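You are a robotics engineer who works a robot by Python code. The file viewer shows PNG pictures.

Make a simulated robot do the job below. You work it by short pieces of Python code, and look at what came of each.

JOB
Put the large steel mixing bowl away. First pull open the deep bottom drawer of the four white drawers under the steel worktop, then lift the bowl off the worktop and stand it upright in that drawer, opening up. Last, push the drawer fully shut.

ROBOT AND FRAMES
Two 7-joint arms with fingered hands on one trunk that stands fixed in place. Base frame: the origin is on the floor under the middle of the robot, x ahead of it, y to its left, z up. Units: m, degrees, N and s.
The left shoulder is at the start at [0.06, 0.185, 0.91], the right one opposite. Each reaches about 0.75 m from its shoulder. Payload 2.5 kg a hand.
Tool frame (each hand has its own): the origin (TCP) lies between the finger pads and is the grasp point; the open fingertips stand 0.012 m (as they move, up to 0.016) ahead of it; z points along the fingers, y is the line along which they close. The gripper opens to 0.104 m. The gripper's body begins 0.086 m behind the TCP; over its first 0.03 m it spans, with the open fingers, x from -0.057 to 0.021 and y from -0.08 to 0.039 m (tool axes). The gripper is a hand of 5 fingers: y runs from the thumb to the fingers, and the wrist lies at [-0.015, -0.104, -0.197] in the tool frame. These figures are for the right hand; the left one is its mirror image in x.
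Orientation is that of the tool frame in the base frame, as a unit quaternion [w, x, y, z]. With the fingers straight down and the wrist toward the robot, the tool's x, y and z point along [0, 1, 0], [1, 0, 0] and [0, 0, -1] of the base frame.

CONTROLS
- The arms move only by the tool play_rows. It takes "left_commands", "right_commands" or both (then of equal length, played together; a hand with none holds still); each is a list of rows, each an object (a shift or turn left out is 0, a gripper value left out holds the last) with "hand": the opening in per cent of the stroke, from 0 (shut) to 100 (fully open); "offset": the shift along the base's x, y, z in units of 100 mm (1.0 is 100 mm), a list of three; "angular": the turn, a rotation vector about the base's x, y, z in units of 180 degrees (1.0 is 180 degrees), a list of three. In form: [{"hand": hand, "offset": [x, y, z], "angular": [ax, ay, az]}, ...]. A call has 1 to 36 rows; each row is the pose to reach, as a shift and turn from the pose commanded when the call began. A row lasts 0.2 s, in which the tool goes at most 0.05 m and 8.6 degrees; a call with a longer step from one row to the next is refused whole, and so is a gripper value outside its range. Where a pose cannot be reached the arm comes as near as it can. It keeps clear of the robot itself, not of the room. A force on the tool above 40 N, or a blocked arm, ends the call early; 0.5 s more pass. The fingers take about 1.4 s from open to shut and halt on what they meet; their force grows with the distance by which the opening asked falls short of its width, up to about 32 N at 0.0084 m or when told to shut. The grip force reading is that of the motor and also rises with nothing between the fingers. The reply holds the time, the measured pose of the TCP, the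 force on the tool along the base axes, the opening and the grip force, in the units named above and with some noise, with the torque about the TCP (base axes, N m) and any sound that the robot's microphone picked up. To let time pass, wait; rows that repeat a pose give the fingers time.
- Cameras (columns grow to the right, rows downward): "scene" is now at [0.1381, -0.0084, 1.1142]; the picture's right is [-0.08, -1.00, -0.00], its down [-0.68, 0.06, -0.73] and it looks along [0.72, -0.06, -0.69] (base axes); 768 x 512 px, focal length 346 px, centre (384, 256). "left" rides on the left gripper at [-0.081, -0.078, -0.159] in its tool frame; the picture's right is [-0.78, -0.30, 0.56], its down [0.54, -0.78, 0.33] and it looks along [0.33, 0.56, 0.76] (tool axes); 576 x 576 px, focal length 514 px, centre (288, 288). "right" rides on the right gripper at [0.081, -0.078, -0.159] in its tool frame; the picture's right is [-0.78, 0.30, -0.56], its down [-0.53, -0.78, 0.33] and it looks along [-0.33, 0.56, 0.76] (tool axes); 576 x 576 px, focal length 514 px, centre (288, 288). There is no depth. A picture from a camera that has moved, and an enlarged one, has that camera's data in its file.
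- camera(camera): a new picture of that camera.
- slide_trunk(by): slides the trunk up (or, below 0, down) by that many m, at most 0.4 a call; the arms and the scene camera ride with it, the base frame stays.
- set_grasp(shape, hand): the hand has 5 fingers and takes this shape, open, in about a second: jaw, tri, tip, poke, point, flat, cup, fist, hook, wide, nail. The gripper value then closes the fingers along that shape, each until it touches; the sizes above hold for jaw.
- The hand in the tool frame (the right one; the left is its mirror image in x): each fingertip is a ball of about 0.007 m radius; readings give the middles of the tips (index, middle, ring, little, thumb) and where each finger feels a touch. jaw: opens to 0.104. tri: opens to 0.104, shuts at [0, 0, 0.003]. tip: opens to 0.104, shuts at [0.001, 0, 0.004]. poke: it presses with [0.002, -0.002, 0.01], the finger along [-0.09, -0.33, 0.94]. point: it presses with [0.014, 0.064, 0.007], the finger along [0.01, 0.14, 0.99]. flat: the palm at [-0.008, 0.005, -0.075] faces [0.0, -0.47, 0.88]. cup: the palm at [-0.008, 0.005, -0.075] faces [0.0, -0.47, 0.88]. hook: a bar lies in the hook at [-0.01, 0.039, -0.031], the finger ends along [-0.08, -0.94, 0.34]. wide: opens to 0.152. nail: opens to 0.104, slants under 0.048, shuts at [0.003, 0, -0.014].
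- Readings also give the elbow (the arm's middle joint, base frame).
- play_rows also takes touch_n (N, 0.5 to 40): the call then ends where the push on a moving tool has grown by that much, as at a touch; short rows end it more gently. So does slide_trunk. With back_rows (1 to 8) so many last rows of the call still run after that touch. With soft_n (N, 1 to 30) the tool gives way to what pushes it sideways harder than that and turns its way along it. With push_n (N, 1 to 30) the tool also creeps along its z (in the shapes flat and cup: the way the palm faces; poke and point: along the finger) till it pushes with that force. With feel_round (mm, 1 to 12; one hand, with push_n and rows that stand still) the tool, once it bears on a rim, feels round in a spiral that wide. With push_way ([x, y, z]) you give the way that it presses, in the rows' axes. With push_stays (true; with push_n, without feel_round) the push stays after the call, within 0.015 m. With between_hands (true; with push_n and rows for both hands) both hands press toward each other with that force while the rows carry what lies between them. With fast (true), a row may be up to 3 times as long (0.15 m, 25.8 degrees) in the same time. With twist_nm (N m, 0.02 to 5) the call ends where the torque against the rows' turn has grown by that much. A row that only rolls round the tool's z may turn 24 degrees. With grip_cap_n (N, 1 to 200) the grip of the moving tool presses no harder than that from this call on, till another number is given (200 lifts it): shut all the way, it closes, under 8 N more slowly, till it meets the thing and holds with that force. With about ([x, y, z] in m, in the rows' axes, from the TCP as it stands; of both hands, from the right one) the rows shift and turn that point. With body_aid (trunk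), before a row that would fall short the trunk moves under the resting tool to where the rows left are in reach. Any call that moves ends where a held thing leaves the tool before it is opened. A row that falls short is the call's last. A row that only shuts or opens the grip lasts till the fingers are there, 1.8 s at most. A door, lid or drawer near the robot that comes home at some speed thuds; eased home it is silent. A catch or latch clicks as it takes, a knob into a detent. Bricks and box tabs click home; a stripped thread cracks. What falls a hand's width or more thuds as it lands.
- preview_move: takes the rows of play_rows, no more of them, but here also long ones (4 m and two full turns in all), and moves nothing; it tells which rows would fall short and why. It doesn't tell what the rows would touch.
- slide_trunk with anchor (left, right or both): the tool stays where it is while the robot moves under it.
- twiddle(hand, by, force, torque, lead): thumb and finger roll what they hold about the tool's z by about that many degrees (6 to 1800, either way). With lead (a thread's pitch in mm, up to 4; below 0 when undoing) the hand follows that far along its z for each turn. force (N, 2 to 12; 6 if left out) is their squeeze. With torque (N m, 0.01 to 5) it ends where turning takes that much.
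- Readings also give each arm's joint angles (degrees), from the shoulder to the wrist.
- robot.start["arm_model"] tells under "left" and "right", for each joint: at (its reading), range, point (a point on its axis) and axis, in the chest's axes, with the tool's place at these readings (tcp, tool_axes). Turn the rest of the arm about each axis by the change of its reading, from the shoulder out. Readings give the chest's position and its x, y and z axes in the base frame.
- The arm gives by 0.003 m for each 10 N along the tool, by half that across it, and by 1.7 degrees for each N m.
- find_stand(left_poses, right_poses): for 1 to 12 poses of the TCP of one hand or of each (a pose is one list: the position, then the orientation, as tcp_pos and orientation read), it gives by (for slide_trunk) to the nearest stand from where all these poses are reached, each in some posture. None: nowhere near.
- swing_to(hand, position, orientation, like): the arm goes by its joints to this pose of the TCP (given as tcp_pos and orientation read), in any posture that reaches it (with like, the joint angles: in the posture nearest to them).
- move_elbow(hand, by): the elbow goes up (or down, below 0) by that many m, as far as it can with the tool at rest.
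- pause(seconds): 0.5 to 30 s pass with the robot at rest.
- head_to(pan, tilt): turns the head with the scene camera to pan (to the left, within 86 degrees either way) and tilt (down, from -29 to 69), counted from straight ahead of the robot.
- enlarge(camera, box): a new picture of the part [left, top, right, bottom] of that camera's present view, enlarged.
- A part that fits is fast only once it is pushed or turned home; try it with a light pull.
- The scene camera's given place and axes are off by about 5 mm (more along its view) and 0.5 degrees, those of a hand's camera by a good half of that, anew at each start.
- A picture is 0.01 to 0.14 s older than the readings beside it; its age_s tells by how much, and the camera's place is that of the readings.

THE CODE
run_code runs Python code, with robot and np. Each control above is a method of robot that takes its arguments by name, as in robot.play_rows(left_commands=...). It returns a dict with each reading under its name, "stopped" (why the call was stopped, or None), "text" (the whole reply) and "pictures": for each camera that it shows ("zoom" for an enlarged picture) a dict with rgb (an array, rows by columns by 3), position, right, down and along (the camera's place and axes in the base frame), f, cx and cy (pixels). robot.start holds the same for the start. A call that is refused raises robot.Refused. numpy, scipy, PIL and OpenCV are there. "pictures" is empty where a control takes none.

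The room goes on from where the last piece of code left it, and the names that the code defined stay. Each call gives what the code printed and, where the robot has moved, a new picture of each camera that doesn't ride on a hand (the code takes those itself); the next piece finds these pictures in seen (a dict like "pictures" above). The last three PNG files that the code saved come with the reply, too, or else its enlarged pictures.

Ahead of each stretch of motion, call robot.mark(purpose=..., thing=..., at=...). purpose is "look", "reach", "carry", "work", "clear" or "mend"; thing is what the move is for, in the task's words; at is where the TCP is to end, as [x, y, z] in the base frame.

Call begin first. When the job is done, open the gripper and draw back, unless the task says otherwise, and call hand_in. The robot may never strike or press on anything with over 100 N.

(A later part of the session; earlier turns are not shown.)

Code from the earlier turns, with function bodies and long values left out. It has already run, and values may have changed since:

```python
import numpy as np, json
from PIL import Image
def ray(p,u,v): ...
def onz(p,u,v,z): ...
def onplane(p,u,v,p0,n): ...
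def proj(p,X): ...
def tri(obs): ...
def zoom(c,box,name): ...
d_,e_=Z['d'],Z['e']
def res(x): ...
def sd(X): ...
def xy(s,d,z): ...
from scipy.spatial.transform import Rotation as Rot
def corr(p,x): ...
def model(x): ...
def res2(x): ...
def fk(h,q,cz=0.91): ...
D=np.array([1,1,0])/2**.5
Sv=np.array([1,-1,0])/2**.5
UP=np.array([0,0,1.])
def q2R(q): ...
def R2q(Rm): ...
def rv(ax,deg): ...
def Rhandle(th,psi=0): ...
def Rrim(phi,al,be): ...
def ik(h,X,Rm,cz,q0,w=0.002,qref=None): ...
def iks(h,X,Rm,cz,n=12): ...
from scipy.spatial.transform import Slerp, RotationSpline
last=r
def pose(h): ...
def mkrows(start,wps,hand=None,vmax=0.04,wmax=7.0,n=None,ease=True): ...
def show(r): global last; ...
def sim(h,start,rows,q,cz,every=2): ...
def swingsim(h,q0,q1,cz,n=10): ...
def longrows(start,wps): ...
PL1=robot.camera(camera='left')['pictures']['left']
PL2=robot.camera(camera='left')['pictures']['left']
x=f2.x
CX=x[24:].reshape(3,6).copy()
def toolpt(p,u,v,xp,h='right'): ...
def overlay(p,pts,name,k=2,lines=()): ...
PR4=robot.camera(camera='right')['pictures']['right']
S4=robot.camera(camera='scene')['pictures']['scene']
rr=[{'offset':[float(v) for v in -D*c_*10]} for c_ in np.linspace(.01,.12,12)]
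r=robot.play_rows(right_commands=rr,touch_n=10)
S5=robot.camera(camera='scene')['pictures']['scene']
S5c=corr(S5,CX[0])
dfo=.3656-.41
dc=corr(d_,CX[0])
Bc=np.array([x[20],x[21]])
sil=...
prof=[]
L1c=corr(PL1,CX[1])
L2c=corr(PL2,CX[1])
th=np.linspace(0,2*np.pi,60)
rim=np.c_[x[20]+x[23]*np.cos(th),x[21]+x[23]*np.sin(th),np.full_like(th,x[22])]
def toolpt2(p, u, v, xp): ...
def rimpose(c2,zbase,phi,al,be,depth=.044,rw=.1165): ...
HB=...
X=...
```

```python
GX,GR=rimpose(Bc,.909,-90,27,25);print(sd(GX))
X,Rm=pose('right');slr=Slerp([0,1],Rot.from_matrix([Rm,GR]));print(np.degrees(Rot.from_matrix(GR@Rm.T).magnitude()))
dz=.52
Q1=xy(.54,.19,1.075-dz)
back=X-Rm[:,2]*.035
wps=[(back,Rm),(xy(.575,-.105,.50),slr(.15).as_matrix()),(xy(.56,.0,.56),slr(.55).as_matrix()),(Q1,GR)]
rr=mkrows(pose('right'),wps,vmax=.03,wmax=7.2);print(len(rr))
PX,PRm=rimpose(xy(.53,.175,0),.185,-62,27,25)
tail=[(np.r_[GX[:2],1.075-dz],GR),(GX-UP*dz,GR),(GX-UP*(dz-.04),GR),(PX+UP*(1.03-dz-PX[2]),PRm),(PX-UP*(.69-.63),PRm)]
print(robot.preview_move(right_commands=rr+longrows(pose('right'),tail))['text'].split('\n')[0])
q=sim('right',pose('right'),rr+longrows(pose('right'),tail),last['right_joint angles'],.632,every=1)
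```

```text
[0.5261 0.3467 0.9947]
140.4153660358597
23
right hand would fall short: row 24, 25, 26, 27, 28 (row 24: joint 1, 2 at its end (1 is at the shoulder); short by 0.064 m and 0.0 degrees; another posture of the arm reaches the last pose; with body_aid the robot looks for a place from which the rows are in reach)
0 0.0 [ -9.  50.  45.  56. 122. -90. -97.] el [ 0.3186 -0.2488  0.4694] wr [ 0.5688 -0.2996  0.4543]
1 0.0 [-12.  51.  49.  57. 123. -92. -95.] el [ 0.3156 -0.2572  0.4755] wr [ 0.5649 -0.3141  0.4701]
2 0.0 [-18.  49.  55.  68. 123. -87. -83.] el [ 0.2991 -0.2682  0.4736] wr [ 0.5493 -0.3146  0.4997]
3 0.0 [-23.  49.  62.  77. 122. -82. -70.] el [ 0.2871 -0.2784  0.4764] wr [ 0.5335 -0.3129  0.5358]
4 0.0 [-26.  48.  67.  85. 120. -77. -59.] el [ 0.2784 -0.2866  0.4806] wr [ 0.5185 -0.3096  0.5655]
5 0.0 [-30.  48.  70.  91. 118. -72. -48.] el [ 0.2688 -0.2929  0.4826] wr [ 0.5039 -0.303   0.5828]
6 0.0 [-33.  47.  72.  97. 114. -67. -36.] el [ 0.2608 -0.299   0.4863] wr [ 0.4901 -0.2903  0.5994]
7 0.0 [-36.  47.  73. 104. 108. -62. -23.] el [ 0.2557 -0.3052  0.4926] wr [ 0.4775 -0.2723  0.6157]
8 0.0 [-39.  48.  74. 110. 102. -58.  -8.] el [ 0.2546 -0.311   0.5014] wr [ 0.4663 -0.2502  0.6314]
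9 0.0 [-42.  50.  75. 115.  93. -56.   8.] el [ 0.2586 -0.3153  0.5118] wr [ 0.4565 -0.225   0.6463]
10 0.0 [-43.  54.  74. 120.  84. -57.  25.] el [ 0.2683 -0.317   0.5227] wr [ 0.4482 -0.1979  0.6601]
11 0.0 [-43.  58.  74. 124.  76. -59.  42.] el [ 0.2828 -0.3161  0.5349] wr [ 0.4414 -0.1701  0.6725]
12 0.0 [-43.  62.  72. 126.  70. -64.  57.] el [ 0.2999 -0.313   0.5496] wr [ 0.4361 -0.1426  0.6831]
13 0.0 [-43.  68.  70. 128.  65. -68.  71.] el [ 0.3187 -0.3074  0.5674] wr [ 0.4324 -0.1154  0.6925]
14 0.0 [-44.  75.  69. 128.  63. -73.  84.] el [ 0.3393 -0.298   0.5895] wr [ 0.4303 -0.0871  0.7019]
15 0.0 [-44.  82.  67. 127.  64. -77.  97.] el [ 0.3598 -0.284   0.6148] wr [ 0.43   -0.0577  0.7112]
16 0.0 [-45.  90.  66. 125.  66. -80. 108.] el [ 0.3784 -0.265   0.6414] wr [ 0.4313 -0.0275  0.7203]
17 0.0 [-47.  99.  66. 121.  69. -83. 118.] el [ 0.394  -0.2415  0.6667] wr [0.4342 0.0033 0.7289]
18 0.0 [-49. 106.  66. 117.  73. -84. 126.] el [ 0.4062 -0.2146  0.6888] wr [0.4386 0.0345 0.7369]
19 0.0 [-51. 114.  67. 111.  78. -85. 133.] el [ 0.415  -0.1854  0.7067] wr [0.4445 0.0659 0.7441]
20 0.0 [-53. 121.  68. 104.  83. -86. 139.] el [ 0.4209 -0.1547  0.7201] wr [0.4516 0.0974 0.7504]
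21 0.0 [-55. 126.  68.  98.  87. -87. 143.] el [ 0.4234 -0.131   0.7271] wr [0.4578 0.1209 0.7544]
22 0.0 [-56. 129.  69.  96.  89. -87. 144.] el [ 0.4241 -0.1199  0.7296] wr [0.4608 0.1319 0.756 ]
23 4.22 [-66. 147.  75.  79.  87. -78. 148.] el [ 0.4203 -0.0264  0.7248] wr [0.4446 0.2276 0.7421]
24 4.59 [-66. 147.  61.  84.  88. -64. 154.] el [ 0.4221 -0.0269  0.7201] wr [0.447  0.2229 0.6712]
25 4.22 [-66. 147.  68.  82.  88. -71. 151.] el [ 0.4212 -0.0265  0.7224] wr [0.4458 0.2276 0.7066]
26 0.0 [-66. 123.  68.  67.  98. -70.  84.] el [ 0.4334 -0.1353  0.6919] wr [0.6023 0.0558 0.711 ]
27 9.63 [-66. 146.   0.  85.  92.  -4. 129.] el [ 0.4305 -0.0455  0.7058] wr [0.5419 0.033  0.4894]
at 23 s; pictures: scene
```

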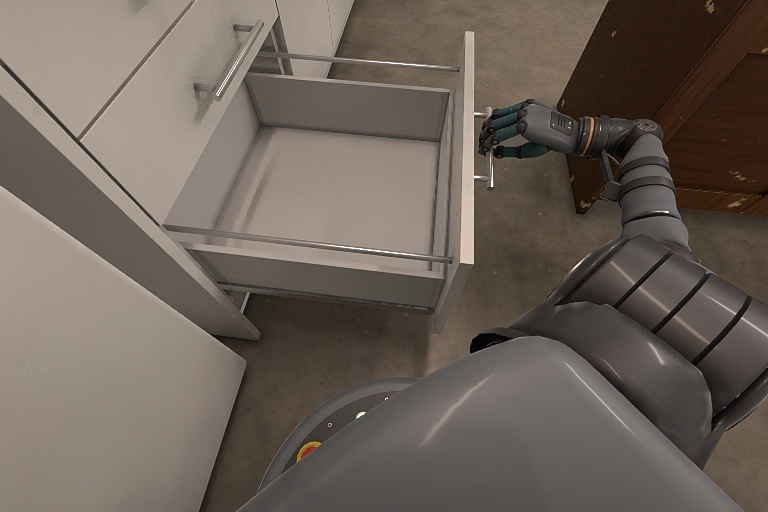

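```python
above=np.r_[GX[:2],1.065-dz]
tail=[(GX-UP*dz,GR),(GX-UP*(dz-.04),GR),(PX+UP*(1.03-dz-PX[2]),PRm),(PX-UP*(.69-.63),PRm)]
b0=longrows(pose('right'),[(back,Rm)])
def S_(u): return slr(u).as_matrix()
cands={
'A':[(xy(.58,.05,.41),S_(.3)),(xy(.55,.20,.48),S_(.7)),(above,GR)],
'B':[(xy(.58,.08,.40),S_(.2)),(xy(.55,.22,.48),S_(.6)),(above,GR)],
'C':[(xy(.60,.05,.40),S_(.45)),(xy(.56,.20,.48),S_(.85)),(above,GR)],
'D':[(xy(.57,.10,.46),S_(.4)),(xy(.54,.24,.53),S_(.8)),(above,GR)],
'E':[(xy(.60,.10,.43),S_(.5)),(xy(.55,.24,.53),S_(.9)),(above,GR)]}
for k,w in cands.items():
    rr=b0+mkrows(pose('right'),[(back,Rm)]+w,vmax=.04,wmax=7.2)[1:]
    print(k,len(rr),robot.preview_move(right_commands=rr+longrows(pose('right'),tail))['text'].split('\n')[0])
    q=sim('right',pose('right'),rr+longrows(pose('right'),tail),last['right_joint angles'],.632,every=5)
```

```text
A 23 every row is in reach
0 0.0 [-12.  51.  49.  58. 123. -92. -95.] el [ 0.3152 -0.2577  0.4757] wr [ 0.5646 -0.3145  0.4721]
5 0.0 [-21.  40.  44.  96. 108. -53. -52.] el [ 0.2618 -0.2585  0.4411] wr [ 0.5073 -0.2014  0.4841]
10 0.0 [ -2.  29.  24. 119.  38. -59.  29.] el [ 0.2801 -0.178   0.4001] wr [ 0.454  -0.0479  0.5352]
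15 0.0 [  33.   15.    2.  116.    2. -102.   65.] el [ 0.3347 -0.024   0.4245] wr [0.4264 0.093  0.6327]
20 0.0 [  66.   -9.    1.   74.  -23. -115.   90.] el [0.3212 0.1203 0.5429] wr [0.4398 0.2532 0.7264]
25 0.0 [  66.   20.   18.   67.    0. -113.   49.] el [0.4103 0.0123 0.5478] wr [0.6023 0.0559 0.711 ]
26 0.0 [ 41.  16.  25.  43.   5. -65.  44.] el [ 0.3602 -0.0173  0.4495] wr [0.6023 0.0559 0.4117]
B 24 every row is in reach
0 0.0 [-12.  51.  49.  58. 123. -92. -95.] el [ 0.3152 -0.2577  0.4757] wr [ 0.5646 -0.3145  0.4721]
5 0.0 [-13.  39.  32.  96. 103. -48. -52.] el [ 0.2799 -0.2335  0.43  ] wr [ 0.5143 -0.1408  0.4729]
10 0.0 [  8.  21.  18. 117.  32. -61.  22.] el [ 0.2841 -0.1251  0.3879] wr [ 0.453  -0.0023  0.5356]
15 0.0 [ 36.   4.   2. 113.  -7. -97.  55.] el [0.3125 0.0199 0.4267] wr [0.4208 0.1226 0.6343]
20 0.0 [  63.  -10.    1.   79.  -25. -112.   83.] el [0.3156 0.1171 0.5277] wr [0.4318 0.2442 0.7168]
25 0.0 [  70.  -13.    5.   61.  -26. -111.   99.] el [0.3112 0.1344 0.5633] wr [0.4469 0.2886 0.7157]
27 0.0 [ 41.  15.  27.  43.   4. -65.  43.] el [ 0.3593 -0.0143  0.4498] wr [0.6023 0.0559 0.4117]
C 24 every row is in reach
0 0.0 [-12.  51.  49.  58. 123. -92. -95.] el [ 0.3152 -0.2577  0.4757] wr [ 0.5646 -0.3145  0.4721]
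5 0.0 [-22.  41.  50.  87. 114. -60. -59.] el [ 0.2635 -0.2646  0.4475] wr [ 0.5169 -0.2492  0.4789]
10 0.0 [-12.  37.  30. 110.  53. -47.  22.] el [ 0.276  -0.2296  0.4253] wr [ 0.482  -0.1031  0.5088]
15 0.0 [ 21.  26.   9. 117.  15. -93.  67.] el [ 0.3345 -0.101   0.415 ] wr [0.456  0.0328 0.5961]
20 0.0 [  65.   26.  -33.   89.   28. -115.  117.] el [0.4134 0.0003 0.5433] wr [0.4497 0.1982 0.7012]
25 0.0 [  77.   10.  -38.   61.   27. -111.  126.] el [0.3847 0.0754 0.5887] wr [0.4469 0.2886 0.7157]
27 0.0 [ 41.  34. -24.  43.  45. -57.  64.] el [ 0.3905 -0.0748  0.471 ] wr [0.6023 0.0558 0.4117]
D 23 every row is in reach
0 0.0 [-12.  51.  49.  58. 123. -92. -95.] el [ 0.3152 -0.2577  0.4757] wr [ 0.5646 -0.3145  0.4721]
5 0.0 [-25.  42.  49.  99. 109. -54. -47.] el [ 0.2605 -0.2708  0.4521] wr [ 0.5021 -0.2144  0.5143]
10 0.0 [  3.  37.  21. 123.  38. -64.  39.] el [ 0.3127 -0.1873  0.4222] wr [ 0.4496 -0.0363  0.5768]
15 0.0 [  40.   23.   -5.  116.   10. -108.   73.] el [ 0.3722 -0.0368  0.4557] wr [0.4242 0.0945 0.6689]
20 0.0 [  76.   17.  -38.   74.   29. -115.  121.] el [0.4028 0.0475 0.5844] wr [0.439  0.2502 0.7361]
25 0.0 [  67.   45.  -24.   67.   48. -102.   74.] el [ 0.4379 -0.0843  0.5741] wr [0.6023 0.0558 0.711 ]
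26 0.0 [ 41.  34. -25.  43.  45. -57.  64.] el [ 0.3908 -0.0751  0.4714] wr [0.6023 0.0558 0.4117]
E 24 every row is in reach
0 0.0 [-12.  51.  49.  58. 123. -92. -95.] el [ 0.3152 -0.2577  0.4757] wr [ 0.5646 -0.3145  0.4721]
5 0.0 [-23.  42.  50.  89. 113. -60. -56.] el [ 0.2656 -0.2675  0.4514] wr [ 0.5166 -0.2438  0.4941]
10 0.0 [ -7.  39.  27. 113.  49. -51.  28.] el [ 0.296  -0.2188  0.4291] wr [ 0.4825 -0.0786  0.5338]
15 0.0 [ 29.  28.   4. 114.  15. -96.  68.] el [ 0.3594 -0.0834  0.4355] wr [0.4593 0.0537 0.627 ]
20 0.0 [  72.   29.  -40.   87.   36. -115.  122.] el [ 0.425  -0.0071  0.5732] wr [0.4496 0.1961 0.7264]
25 0.0 [  79.   12.  -43.   61.   32. -109.  128.] el [0.3903 0.0698 0.5958] wr [0.4469 0.2886 0.7157]
27 0.0 [ 42.  36. -31.  43.  49. -55.  66.] el [ 0.3948 -0.0789  0.4766] wr [0.6023 0.0558 0.4117]
at 23 s; pictures: scene
```

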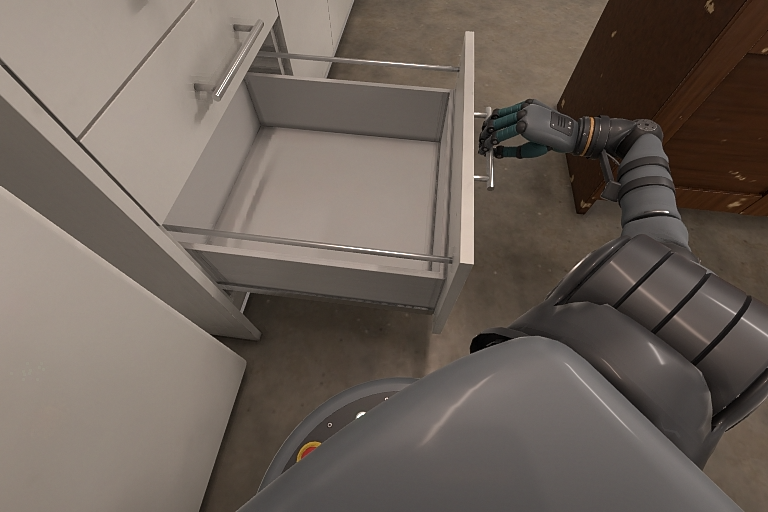

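```python
X,Rm=pose('right');back=X-Rm[:,2]*.04
robot.mark(purpose='clear',thing='handle of the bottom drawer',at=[float(v) for v in back])
rr=[{'hand':30}]+mkrows((X,Rm),[(back,Rm)],hand=30,n=3,ease=False)
r=robot.play_rows(right_commands=rr);show(r)
assert r['stopped'] is None and not r.get('right_touch')
robot.mark(purpose='reach',thing='large steel mixing bowl',at=[float(v) for v in GX])
r=robot.slide_trunk(by=0.4);show(r)
assert r['stopped'] is None
r=robot.slide_trunk(by=0.12);show(r)
r=robot.head_to(pan=-20,tilt=50);show(r)
S6=robot.camera(camera='scene')['pictures']['scene'];PL3=robot.camera(camera='left')['pictures']['left']
overlay(corr(S6,CX[0]),rim,'s6.png');overlay(corr(PL3,CX[1]),rim,'l3.png')
```

```text
stopped None clock 26.5
left tcp sd [0.1641 0.2394 0.9497] F [-0.2, -0.2, 0.1] T [0.0, 0.0, 0.0] w 0.1039 gf 0.1 q [167.2, 11.4, -78.0, 52.6, 97.9, -115.3, 45.3] elbow sd [-0.0755  0.2356  0.8948]
right tcp sd [ 0.5851 -0.1066  0.4134] F [-0.3, 0.0, -0.5] T [-0.01, 0.01, -0.02] w 0.0322 gf 0.0 q [-12.9, 51.7, 51.0, 58.6, 123.5, -92.5, -93.6] elbow sd [ 0.3159 -0.2583  0.4802]
chest [0.0004, -0.001, 0.6323] {}
stopped None clock 31.8
left tcp sd [0.1642 0.2399 1.3494] F [-0.7, -0.2, -0.8] T [-0.04, -0.01, 0.02] w 0.1039 gf 0.1 q [167.2, 11.7, -78.1, 53.2, 98.0, -115.3, 45.5] elbow sd [-0.0721  0.2376  1.2968]
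right tcp sd [ 0.5852 -0.1065  0.8137] F [0.8, 0.3, 0.4] T [0.04, 0.01, -0.03] w 0.0322 gf 0.0 q [-13.0, 51.6, 50.8, 58.7, 123.6, -92.4, -93.6] elbow sd [ 0.3123 -0.2616  0.8796]
chest [0.0021, -0.0027, 1.0332] {}
stopped None clock 33.7
left tcp sd [0.1651 0.2405 1.469 ] F [-0.2, 0.0, 1.0] T [-0.02, 0.02, 0.02] w 0.1039 gf 0.1 q [167.1, 11.7, -77.9, 53.2, 97.9, -115.3, 45.5] elbow sd [-0.075   0.2379  1.4163]
right tcp sd [ 0.5868 -0.1051  0.9329] F [0.7, -0.3, 0.2] T [0.0, 0.02, -0.01] w 0.0322 gf 0.1 q [-13.2, 51.6, 50.5, 58.7, 124.0, -92.1, -93.8] elbow sd [ 0.313  -0.2615  0.9975]
chest [0.0011, -0.0028, 1.1528] {}
stopped None clock 34.9
left tcp sd [0.1646 0.2403 1.4692] F [0.3, 0.0, 0.1] T [-0.01, -0.02, 0.01] w 0.1039 gf 0.2 q [167.1, 11.7, -77.9, 53.2, 97.9, -115.3, 45.5] elbow sd [-0.075   0.2379  1.4163]
right tcp sd [ 0.5864 -0.1066  0.934 ] F [-0.8, 0.0, 0.5] T [-0.02, -0.01, 0.01] w 0.0322 gf 0.0 q [-13.4, 51.7, 50.7, 58.9, 124.0, -92.1, -93.7] elbow sd [ 0.3111 -0.2634  0.9984]
chest [0.001, -0.0028, 1.1529] {}
at 35 s; pictures: scene, s6.png, l3.png
```

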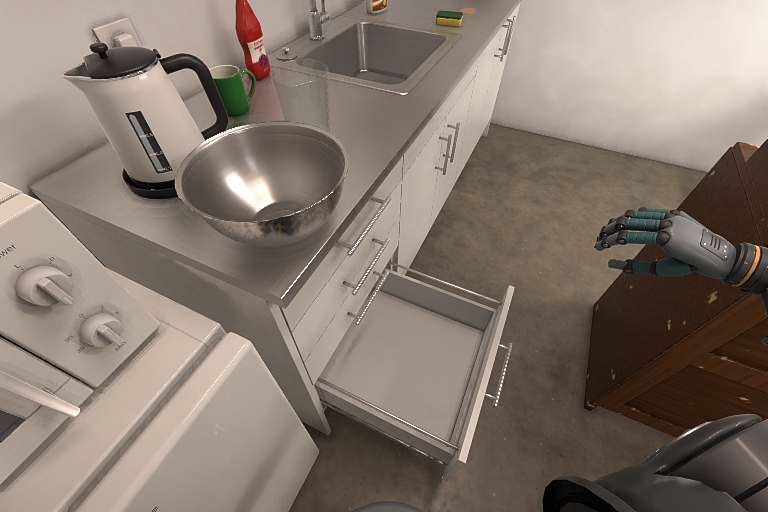

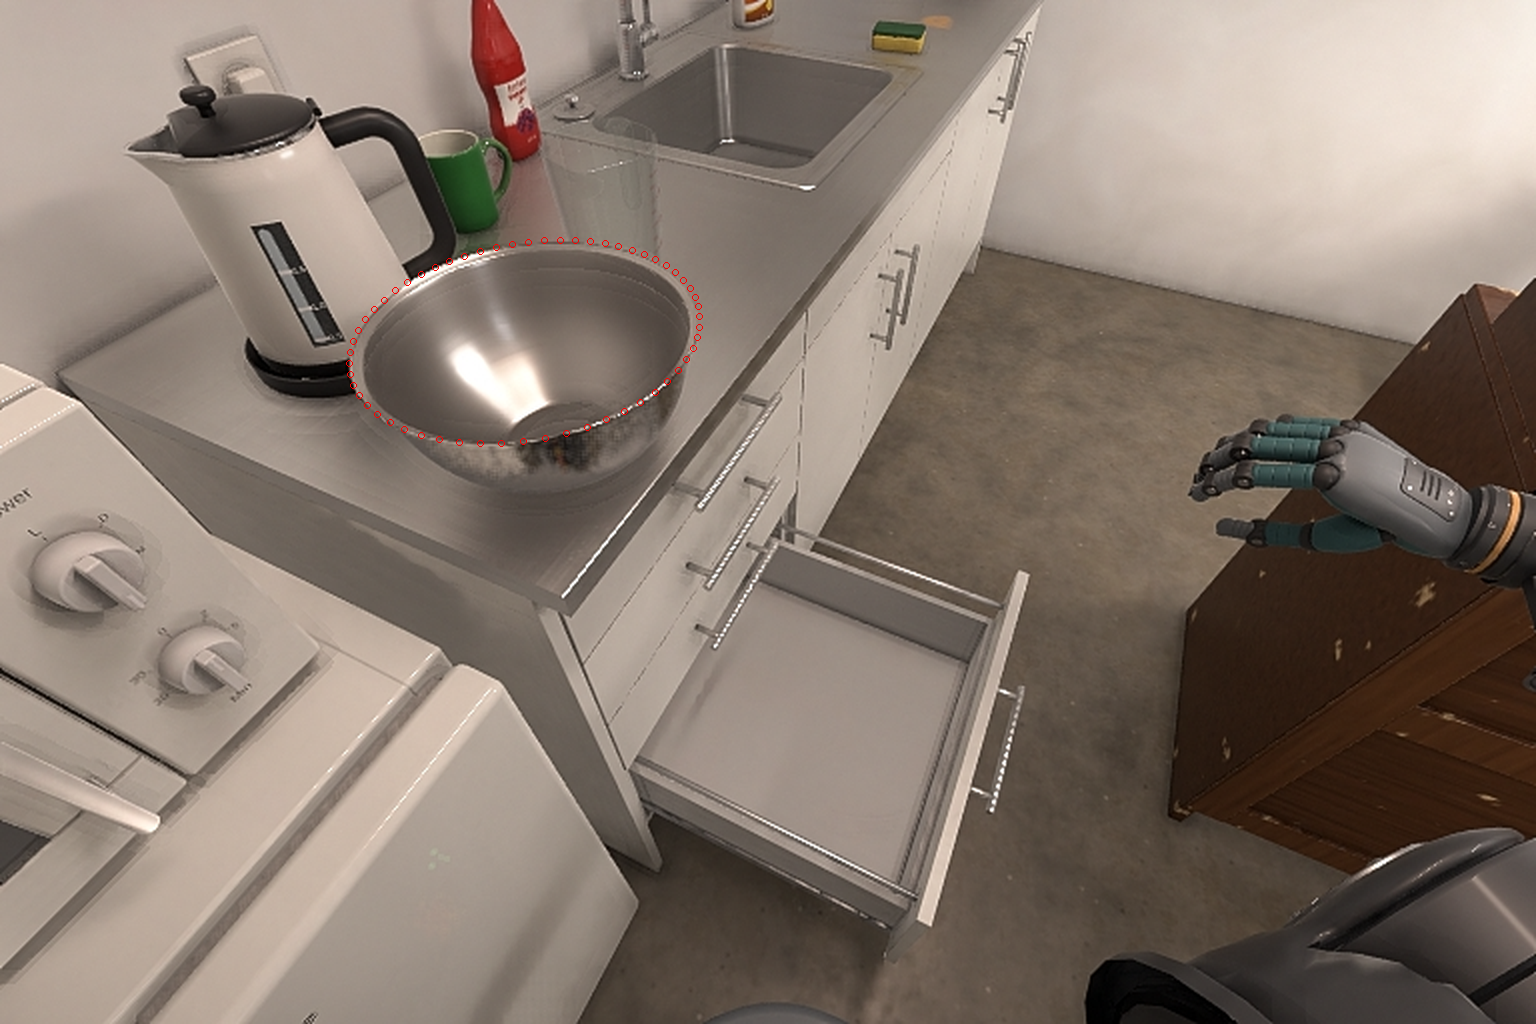

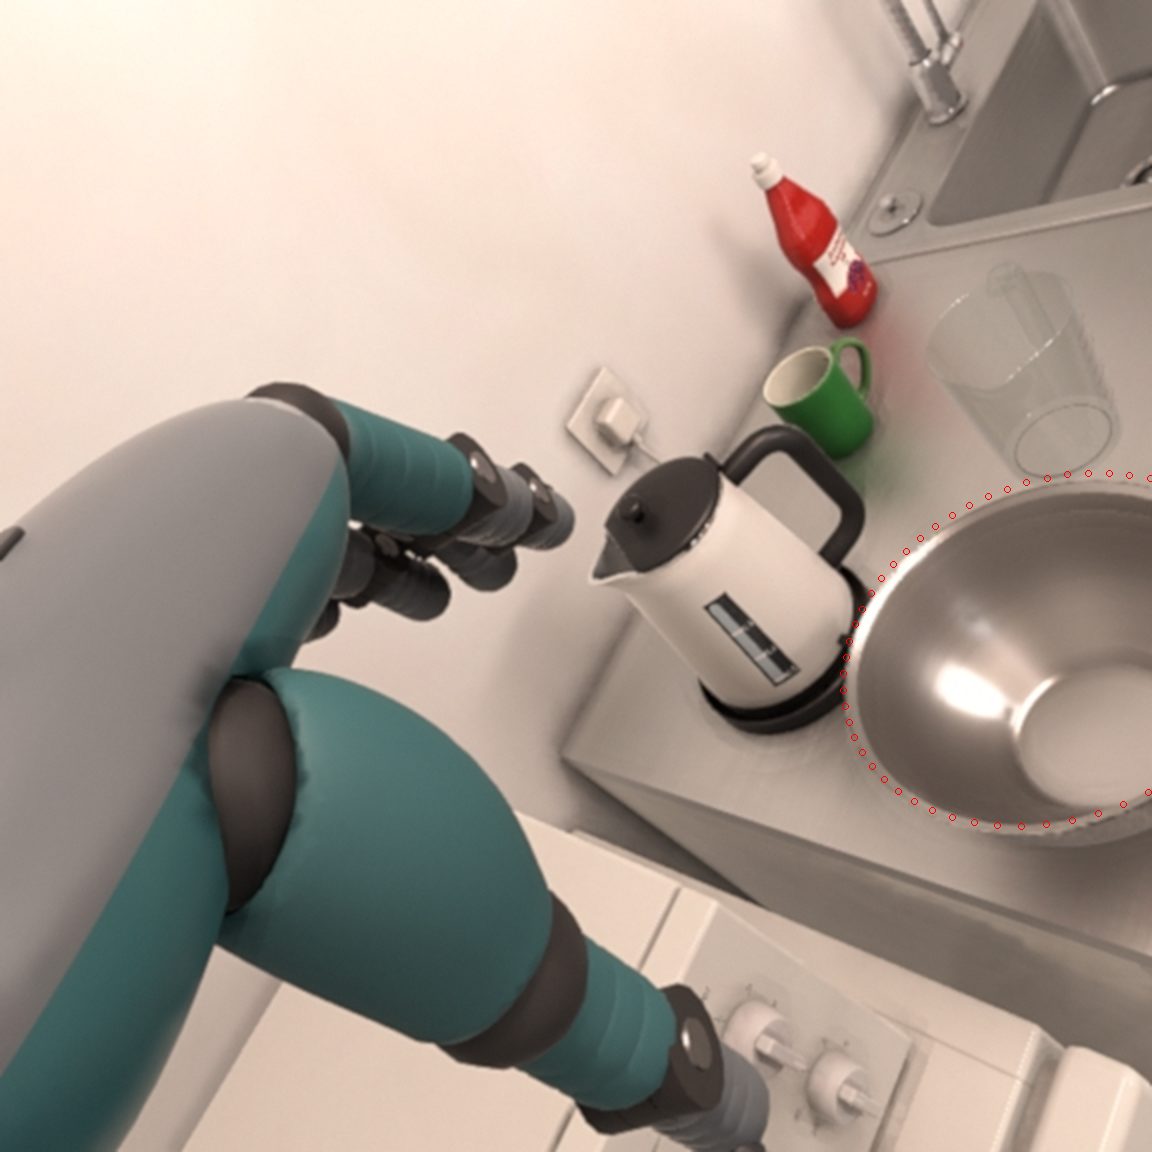

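```python
S6c=corr(S6,CX[0])
for n_,o in {'floor far-front':[(S5c,439,142),(S6c,483,330.5)],'front top far':[(S5c,473.5,31.5),(S6c,514.5,287)],'front top near':[(S5c,473.5,264),(S6c,466,463)],'rail near':[(S5c,451.5,260.5),(S6c,457,447)]}.items():
    X_,e=tri(o);print(n_,sd(X_),e)
X,Rm=pose('right');slr=Slerp([0,1],Rot.from_matrix([Rm,GR]))
above=np.r_[GX[0]-.01,GX[1]-.016,1.07]
wps=[(xy(.60,.10,.955),S_(.5)),(xy(.55,.24,1.06),S_(.9)),(above,GR)]
rr=mkrows((X,Rm),wps,hand=(30,50),vmax=.04,wmax=7.2)
print(len(rr),robot.preview_move(right_commands=rr+longrows((X,Rm),[(GX,GR)]))['text'].split('\n')[0])
# clearance of the hand from bowl rim and worktop along the path
HO=np.array([[.006,.033,.004],[-.027,.033,0],[-.042,.035,-.012],[0,-.033,.003],[0,-.043,-.05],[.006,.05,-.027],[-.04,.05,-.035],[.081,-.078,-.159]])
for i,row in enumerate(rr):
    Xi=X+np.array(row['offset'])/10;Ri=Rot.from_rotvec(np.array(row['angular'])*np.pi).as_matrix()@Rm;H=Xi+HO@Ri.T
    rad=np.linalg.norm(H[:,:2]-Bc,axis=1);dr=np.hypot(rad-.128,np.maximum(H[:,2]-1.033,0))
    if i>12: print(i,sd(Xi),'rim clearance %.3f'%dr.min())
```

```text
floor far-front [ 0.8336 -0.006   0.1799] [[-0.7, -0.0], [0.4, 0.2]]
front top far [ 0.8683 -0.0397  0.4392] [[-0.0, 0.0], [0.0, 0.0]]
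front top near [ 0.3248 -0.0421  0.4346] [[0.1, 0.1], [-0.0, -0.0]]
rail near [ 0.3638 -0.0213  0.3717] [[-1.6, -0.4], [0.9, 0.7]]
22 every row is in reach
13 [0.5881 0.1512 0.9915] rim clearance 0.167
14 [0.5809 0.1662 1.0087] rim clearance 0.148
15 [0.5728 0.1823 1.0258] rim clearance 0.128
16 [0.5644 0.2003 1.0413] rim clearance 0.107
17 [0.5561 0.2212 1.0537] rim clearance 0.086
18 [0.5483 0.2461 1.0613] rim clearance 0.066
19 [0.5401 0.2817 1.0663] rim clearance 0.048
20 [0.5335 0.3133 1.0691] rim clearance 0.049
21 [0.5303 0.3283 1.07  ] rim clearance 0.036
at 35 s; pictures: scene
```

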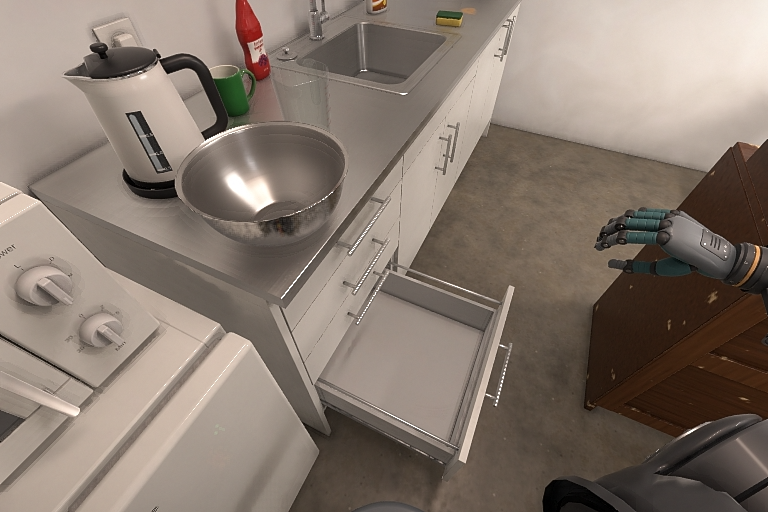

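```python
robot.mark(purpose='reach',thing='large steel mixing bowl',at=[float(v) for v in GX])
r=robot.play_rows(right_commands=rr);show(r);print(r['right_fingertips'])
PR5=robot.camera(camera='right')['pictures']['right']
th=np.linspace(0,2*np.pi,180);rim=np.c_[x[20]+x[23]*np.cos(th),x[21]+x[23]*np.sin(th),np.full_like(th,x[22])]
overlay(corr(PR5,CX[2]),list(rim)+[GX],'r5.png')
z=zoom('scene',[160,40,460,260],'i')
```

```text
stopped None clock 39.9
left tcp sd [0.1635 0.2397 1.4693] F [-0.1, 0.0, -0.6] T [-0.01, 0.02, 0.0] w 0.1039 gf 0.1 q [167.8, 11.0, -78.2, 52.0, 98.1, -115.5, 45.1] elbow sd [-0.0711  0.234   1.4129]
right tcp sd [0.5284 0.3293 1.0689] F [0.0, -0.6, 1.0] T [0.0, -0.01, 0.0] w 0.0508 gf 0.1 q [86.6, 17.9, -52.4, 64.6, 45.0, -111.2, 132.6] elbow sd [0.4058 0.0479 1.1498]
chest [0.0042, -0.0009, 1.1502] {}
[[0.0057, 0.0325, 0.0049], [-0.0103, 0.0327, 0.0038], [-0.0279, 0.0329, 0.0002], [-0.0427, 0.0365, -0.0123], [0.0, -0.0336, 0.0032]]
i (512, 768, 3) 805.3 556.2 502.7
at 40 s; pictures: scene, r5.png, i.png
```

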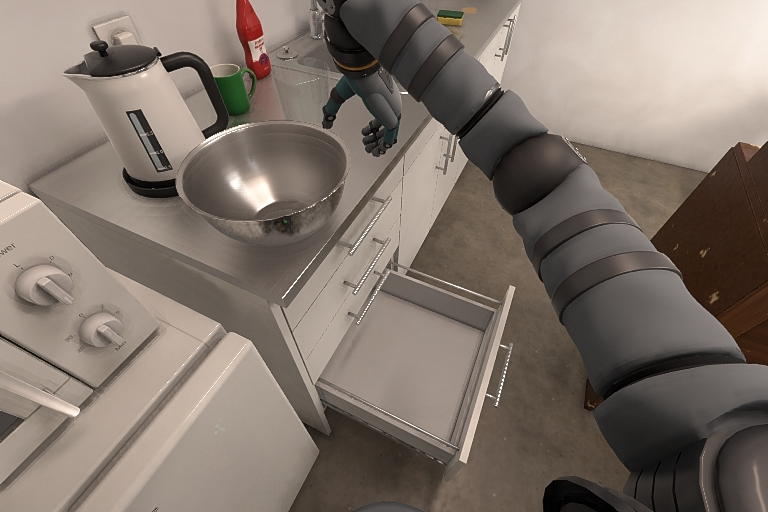

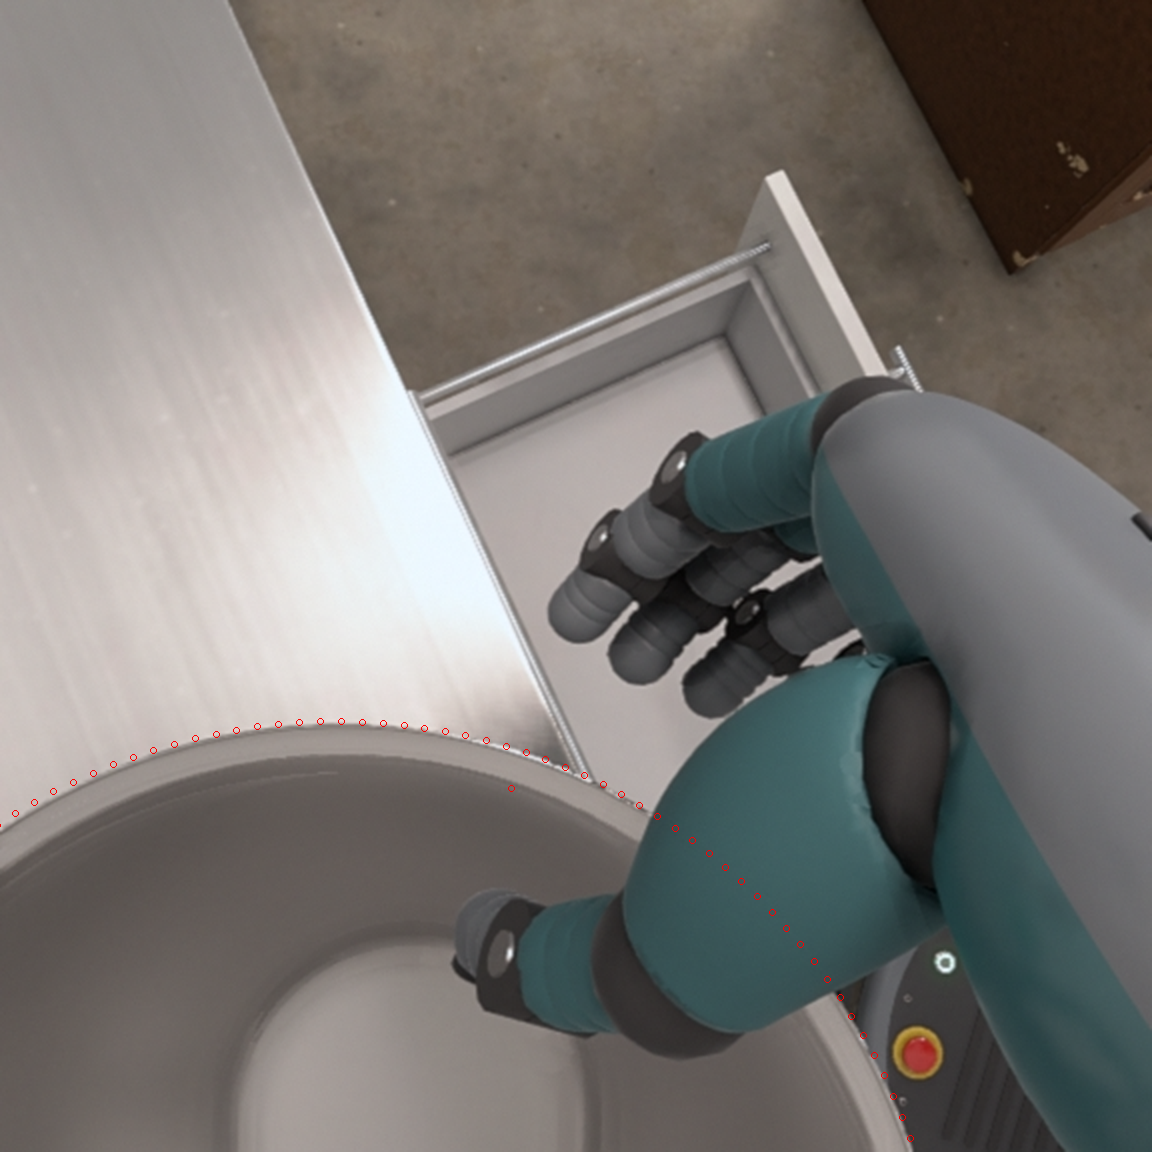

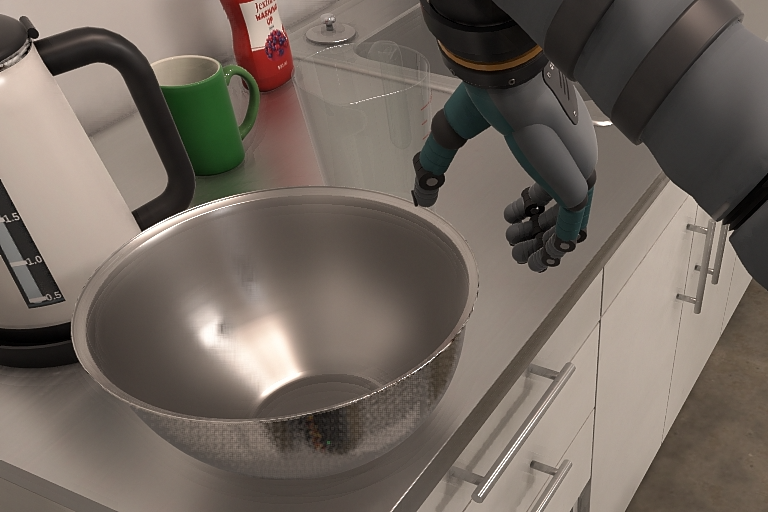

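```python
rr=mkrows(pose('right'),[(GX,GR)],vmax=.02)
r=robot.play_rows(right_commands=rr);show(r)
assert r['stopped'] is None and not r.get('right_touch')
r=robot.play_rows(right_commands=[{'hand':0}]);show(r);print(r['right_fingertips'],r.get('right_mean force'))
PR6=robot.camera(camera='right')['pictures']['right']
overlay(corr(PR6,CX[2]),list(rim)+[GX],'r6.png')
z=zoom('scene',[160,70,430,260],'j');overlay(corr(z,CX[0]),rim[::3],'j.png')
```

```text
stopped None clock 41.4
left tcp sd [0.1635 0.24   1.4691] F [-0.2, -0.1, -0.1] T [-0.02, -0.01, 0.02] w 0.1039 gf 0.0 q [167.7, 11.1, -78.2, 52.1, 98.1, -115.5, 45.1] elbow sd [-0.072   0.2338  1.4159]
right tcp sd [0.5262 0.3456 0.995 ] F [0.3, 0.4, -0.5] T [-0.03, -0.02, -0.01] w 0.0508 gf 0.0 q [77.6, 16.9, -53.7, 65.2, 41.0, -103.5, 135.4] elbow sd [0.3991 0.0518 1.1045]
chest [0.0043, -0.0008, 1.1502] {}
stopped None clock 43.5
left tcp sd [0.1633 0.2403 1.4691] F [0.0, 0.1, 0.1] T [0.03, 0.0, -0.02] w 0.1039 gf 0.0 q [167.7, 11.1, -78.2, 52.1, 98.1, -115.5, 45.1] elbow sd [-0.072   0.2338  1.4159]
right tcp sd [0.526  0.3454 0.9948] F [-1.7, -0.5, 0.5] T [-0.01, -0.03, 0.14] w 0.0001 gf 30.6 q [77.6, 17.0, -53.7, 65.3, 41.1, -103.5, 135.2] elbow sd [0.4032 0.0491 1.1079]
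chest [0.0042, -0.0006, 1.1502] {'right_touch': [[0.008, 0.005, -0.0068], [-0.0124, 0.0017, 0.0048], [-0.0281, -0.0008, 0.001], None, [0.0005, -0.0061, 0.0028]]}
[[0.006, 0.0023, 0.0033], [-0.0108, 0.007, 0.0046], [-0.0291, 0.0034, 0.0022], [-0.0427, 0.0027, -0.0121], [-0.0013, -0.0095, 0.003]] [0.0, 0.31, 0.17]
j (512, 768, 3) 932.5 623.8 501.2
at 44 s; pictures: scene, r6.png, j.png
```

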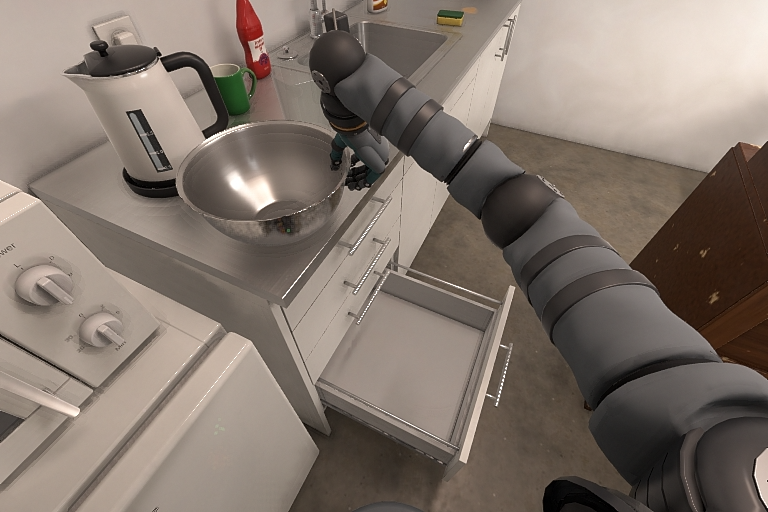

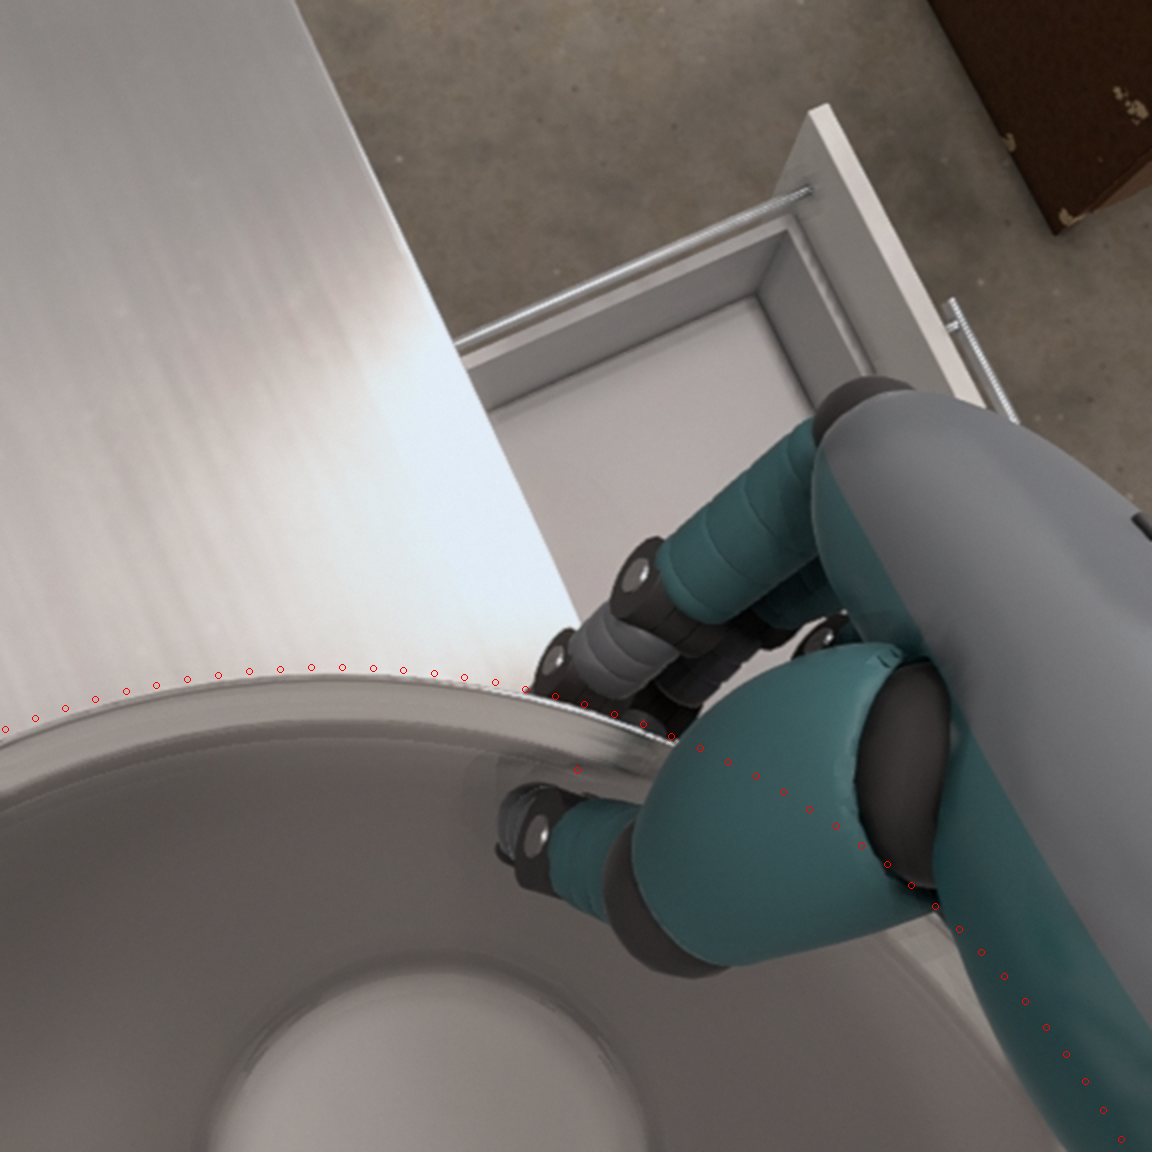

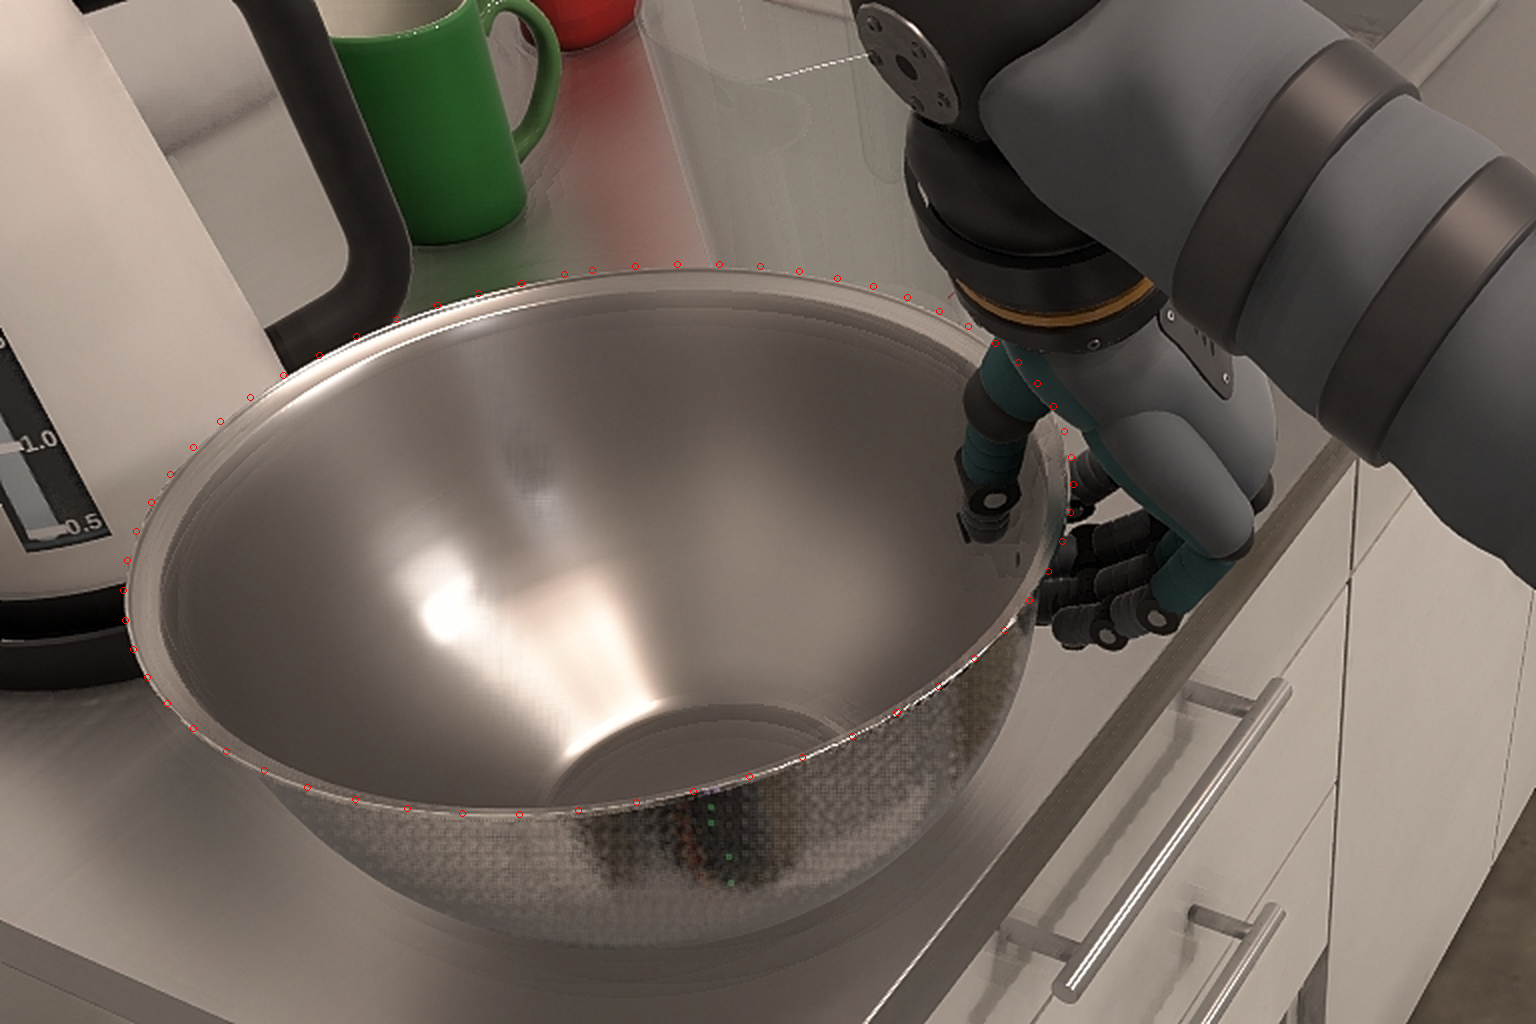

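```python
X,Rm=pose('right');Xg,Rg=X.copy(),Rm.copy()
robot.mark(purpose='carry',thing='large steel mixing bowl',at=[float(v) for v in PX])
rr=[{'offset':[0,0,float(c_*10)]} for c_ in np.cumsum([.003,.005,.007,.008,.008,.006,.003])]
r=robot.play_rows(right_commands=rr);show(r);print(r['right_fingertips'])
X,Rm=pose('right')
def held(X,Rm,pts): return X+(pts-Xg)@Rg@Rm.T
PR7=robot.camera(camera='right')['pictures']['right']
overlay(corr(PR7,CX[2]),held(X,Rm,rim),'r7.png')
zk=zoom('scene',[150,60,420,260],'k');overlay(corr(zk,CX[0]),held(X,Rm,rim[::3]),'k.png')
```

```text
stopped None clock 45.3
left tcp sd [0.1636 0.2401 1.4691] F [0.3, 0.3, 0.3] T [-0.01, 0.0, 0.05] w 0.1039 gf 0.0 q [167.8, 11.1, -78.1, 52.1, 98.1, -115.5, 45.1] elbow sd [-0.072   0.2338  1.4159]
right tcp sd [0.5279 0.3464 1.0352] F [-0.6, -0.2, -3.1] T [-0.37, 0.06, 0.02] w 0.0001 gf 31.9 q [82.6, 15.5, -52.3, 62.7, 41.6, -107.2, 133.2] elbow sd [0.4014 0.0561 1.1303]
chest [0.0041, -0.0006, 1.1515] {'right_touch': [[0.0065, 0.0032, -0.0031], [-0.0106, 0.0015, 0.0061], [-0.0253, -0.0041, 0.0016], None, [0.001, -0.0039, 0.0005]]}
[[0.0062, 0.004, 0.003], [-0.0085, 0.005, 0.0039], [-0.0272, 0.0005, 0.0002], [-0.0431, 0.0015, -0.012], [0.0015, -0.0084, 0.0022]]
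k (512, 768, 3) 885.9 637.4 501.8
at 45 s; pictures: scene, r7.png, k.png
```

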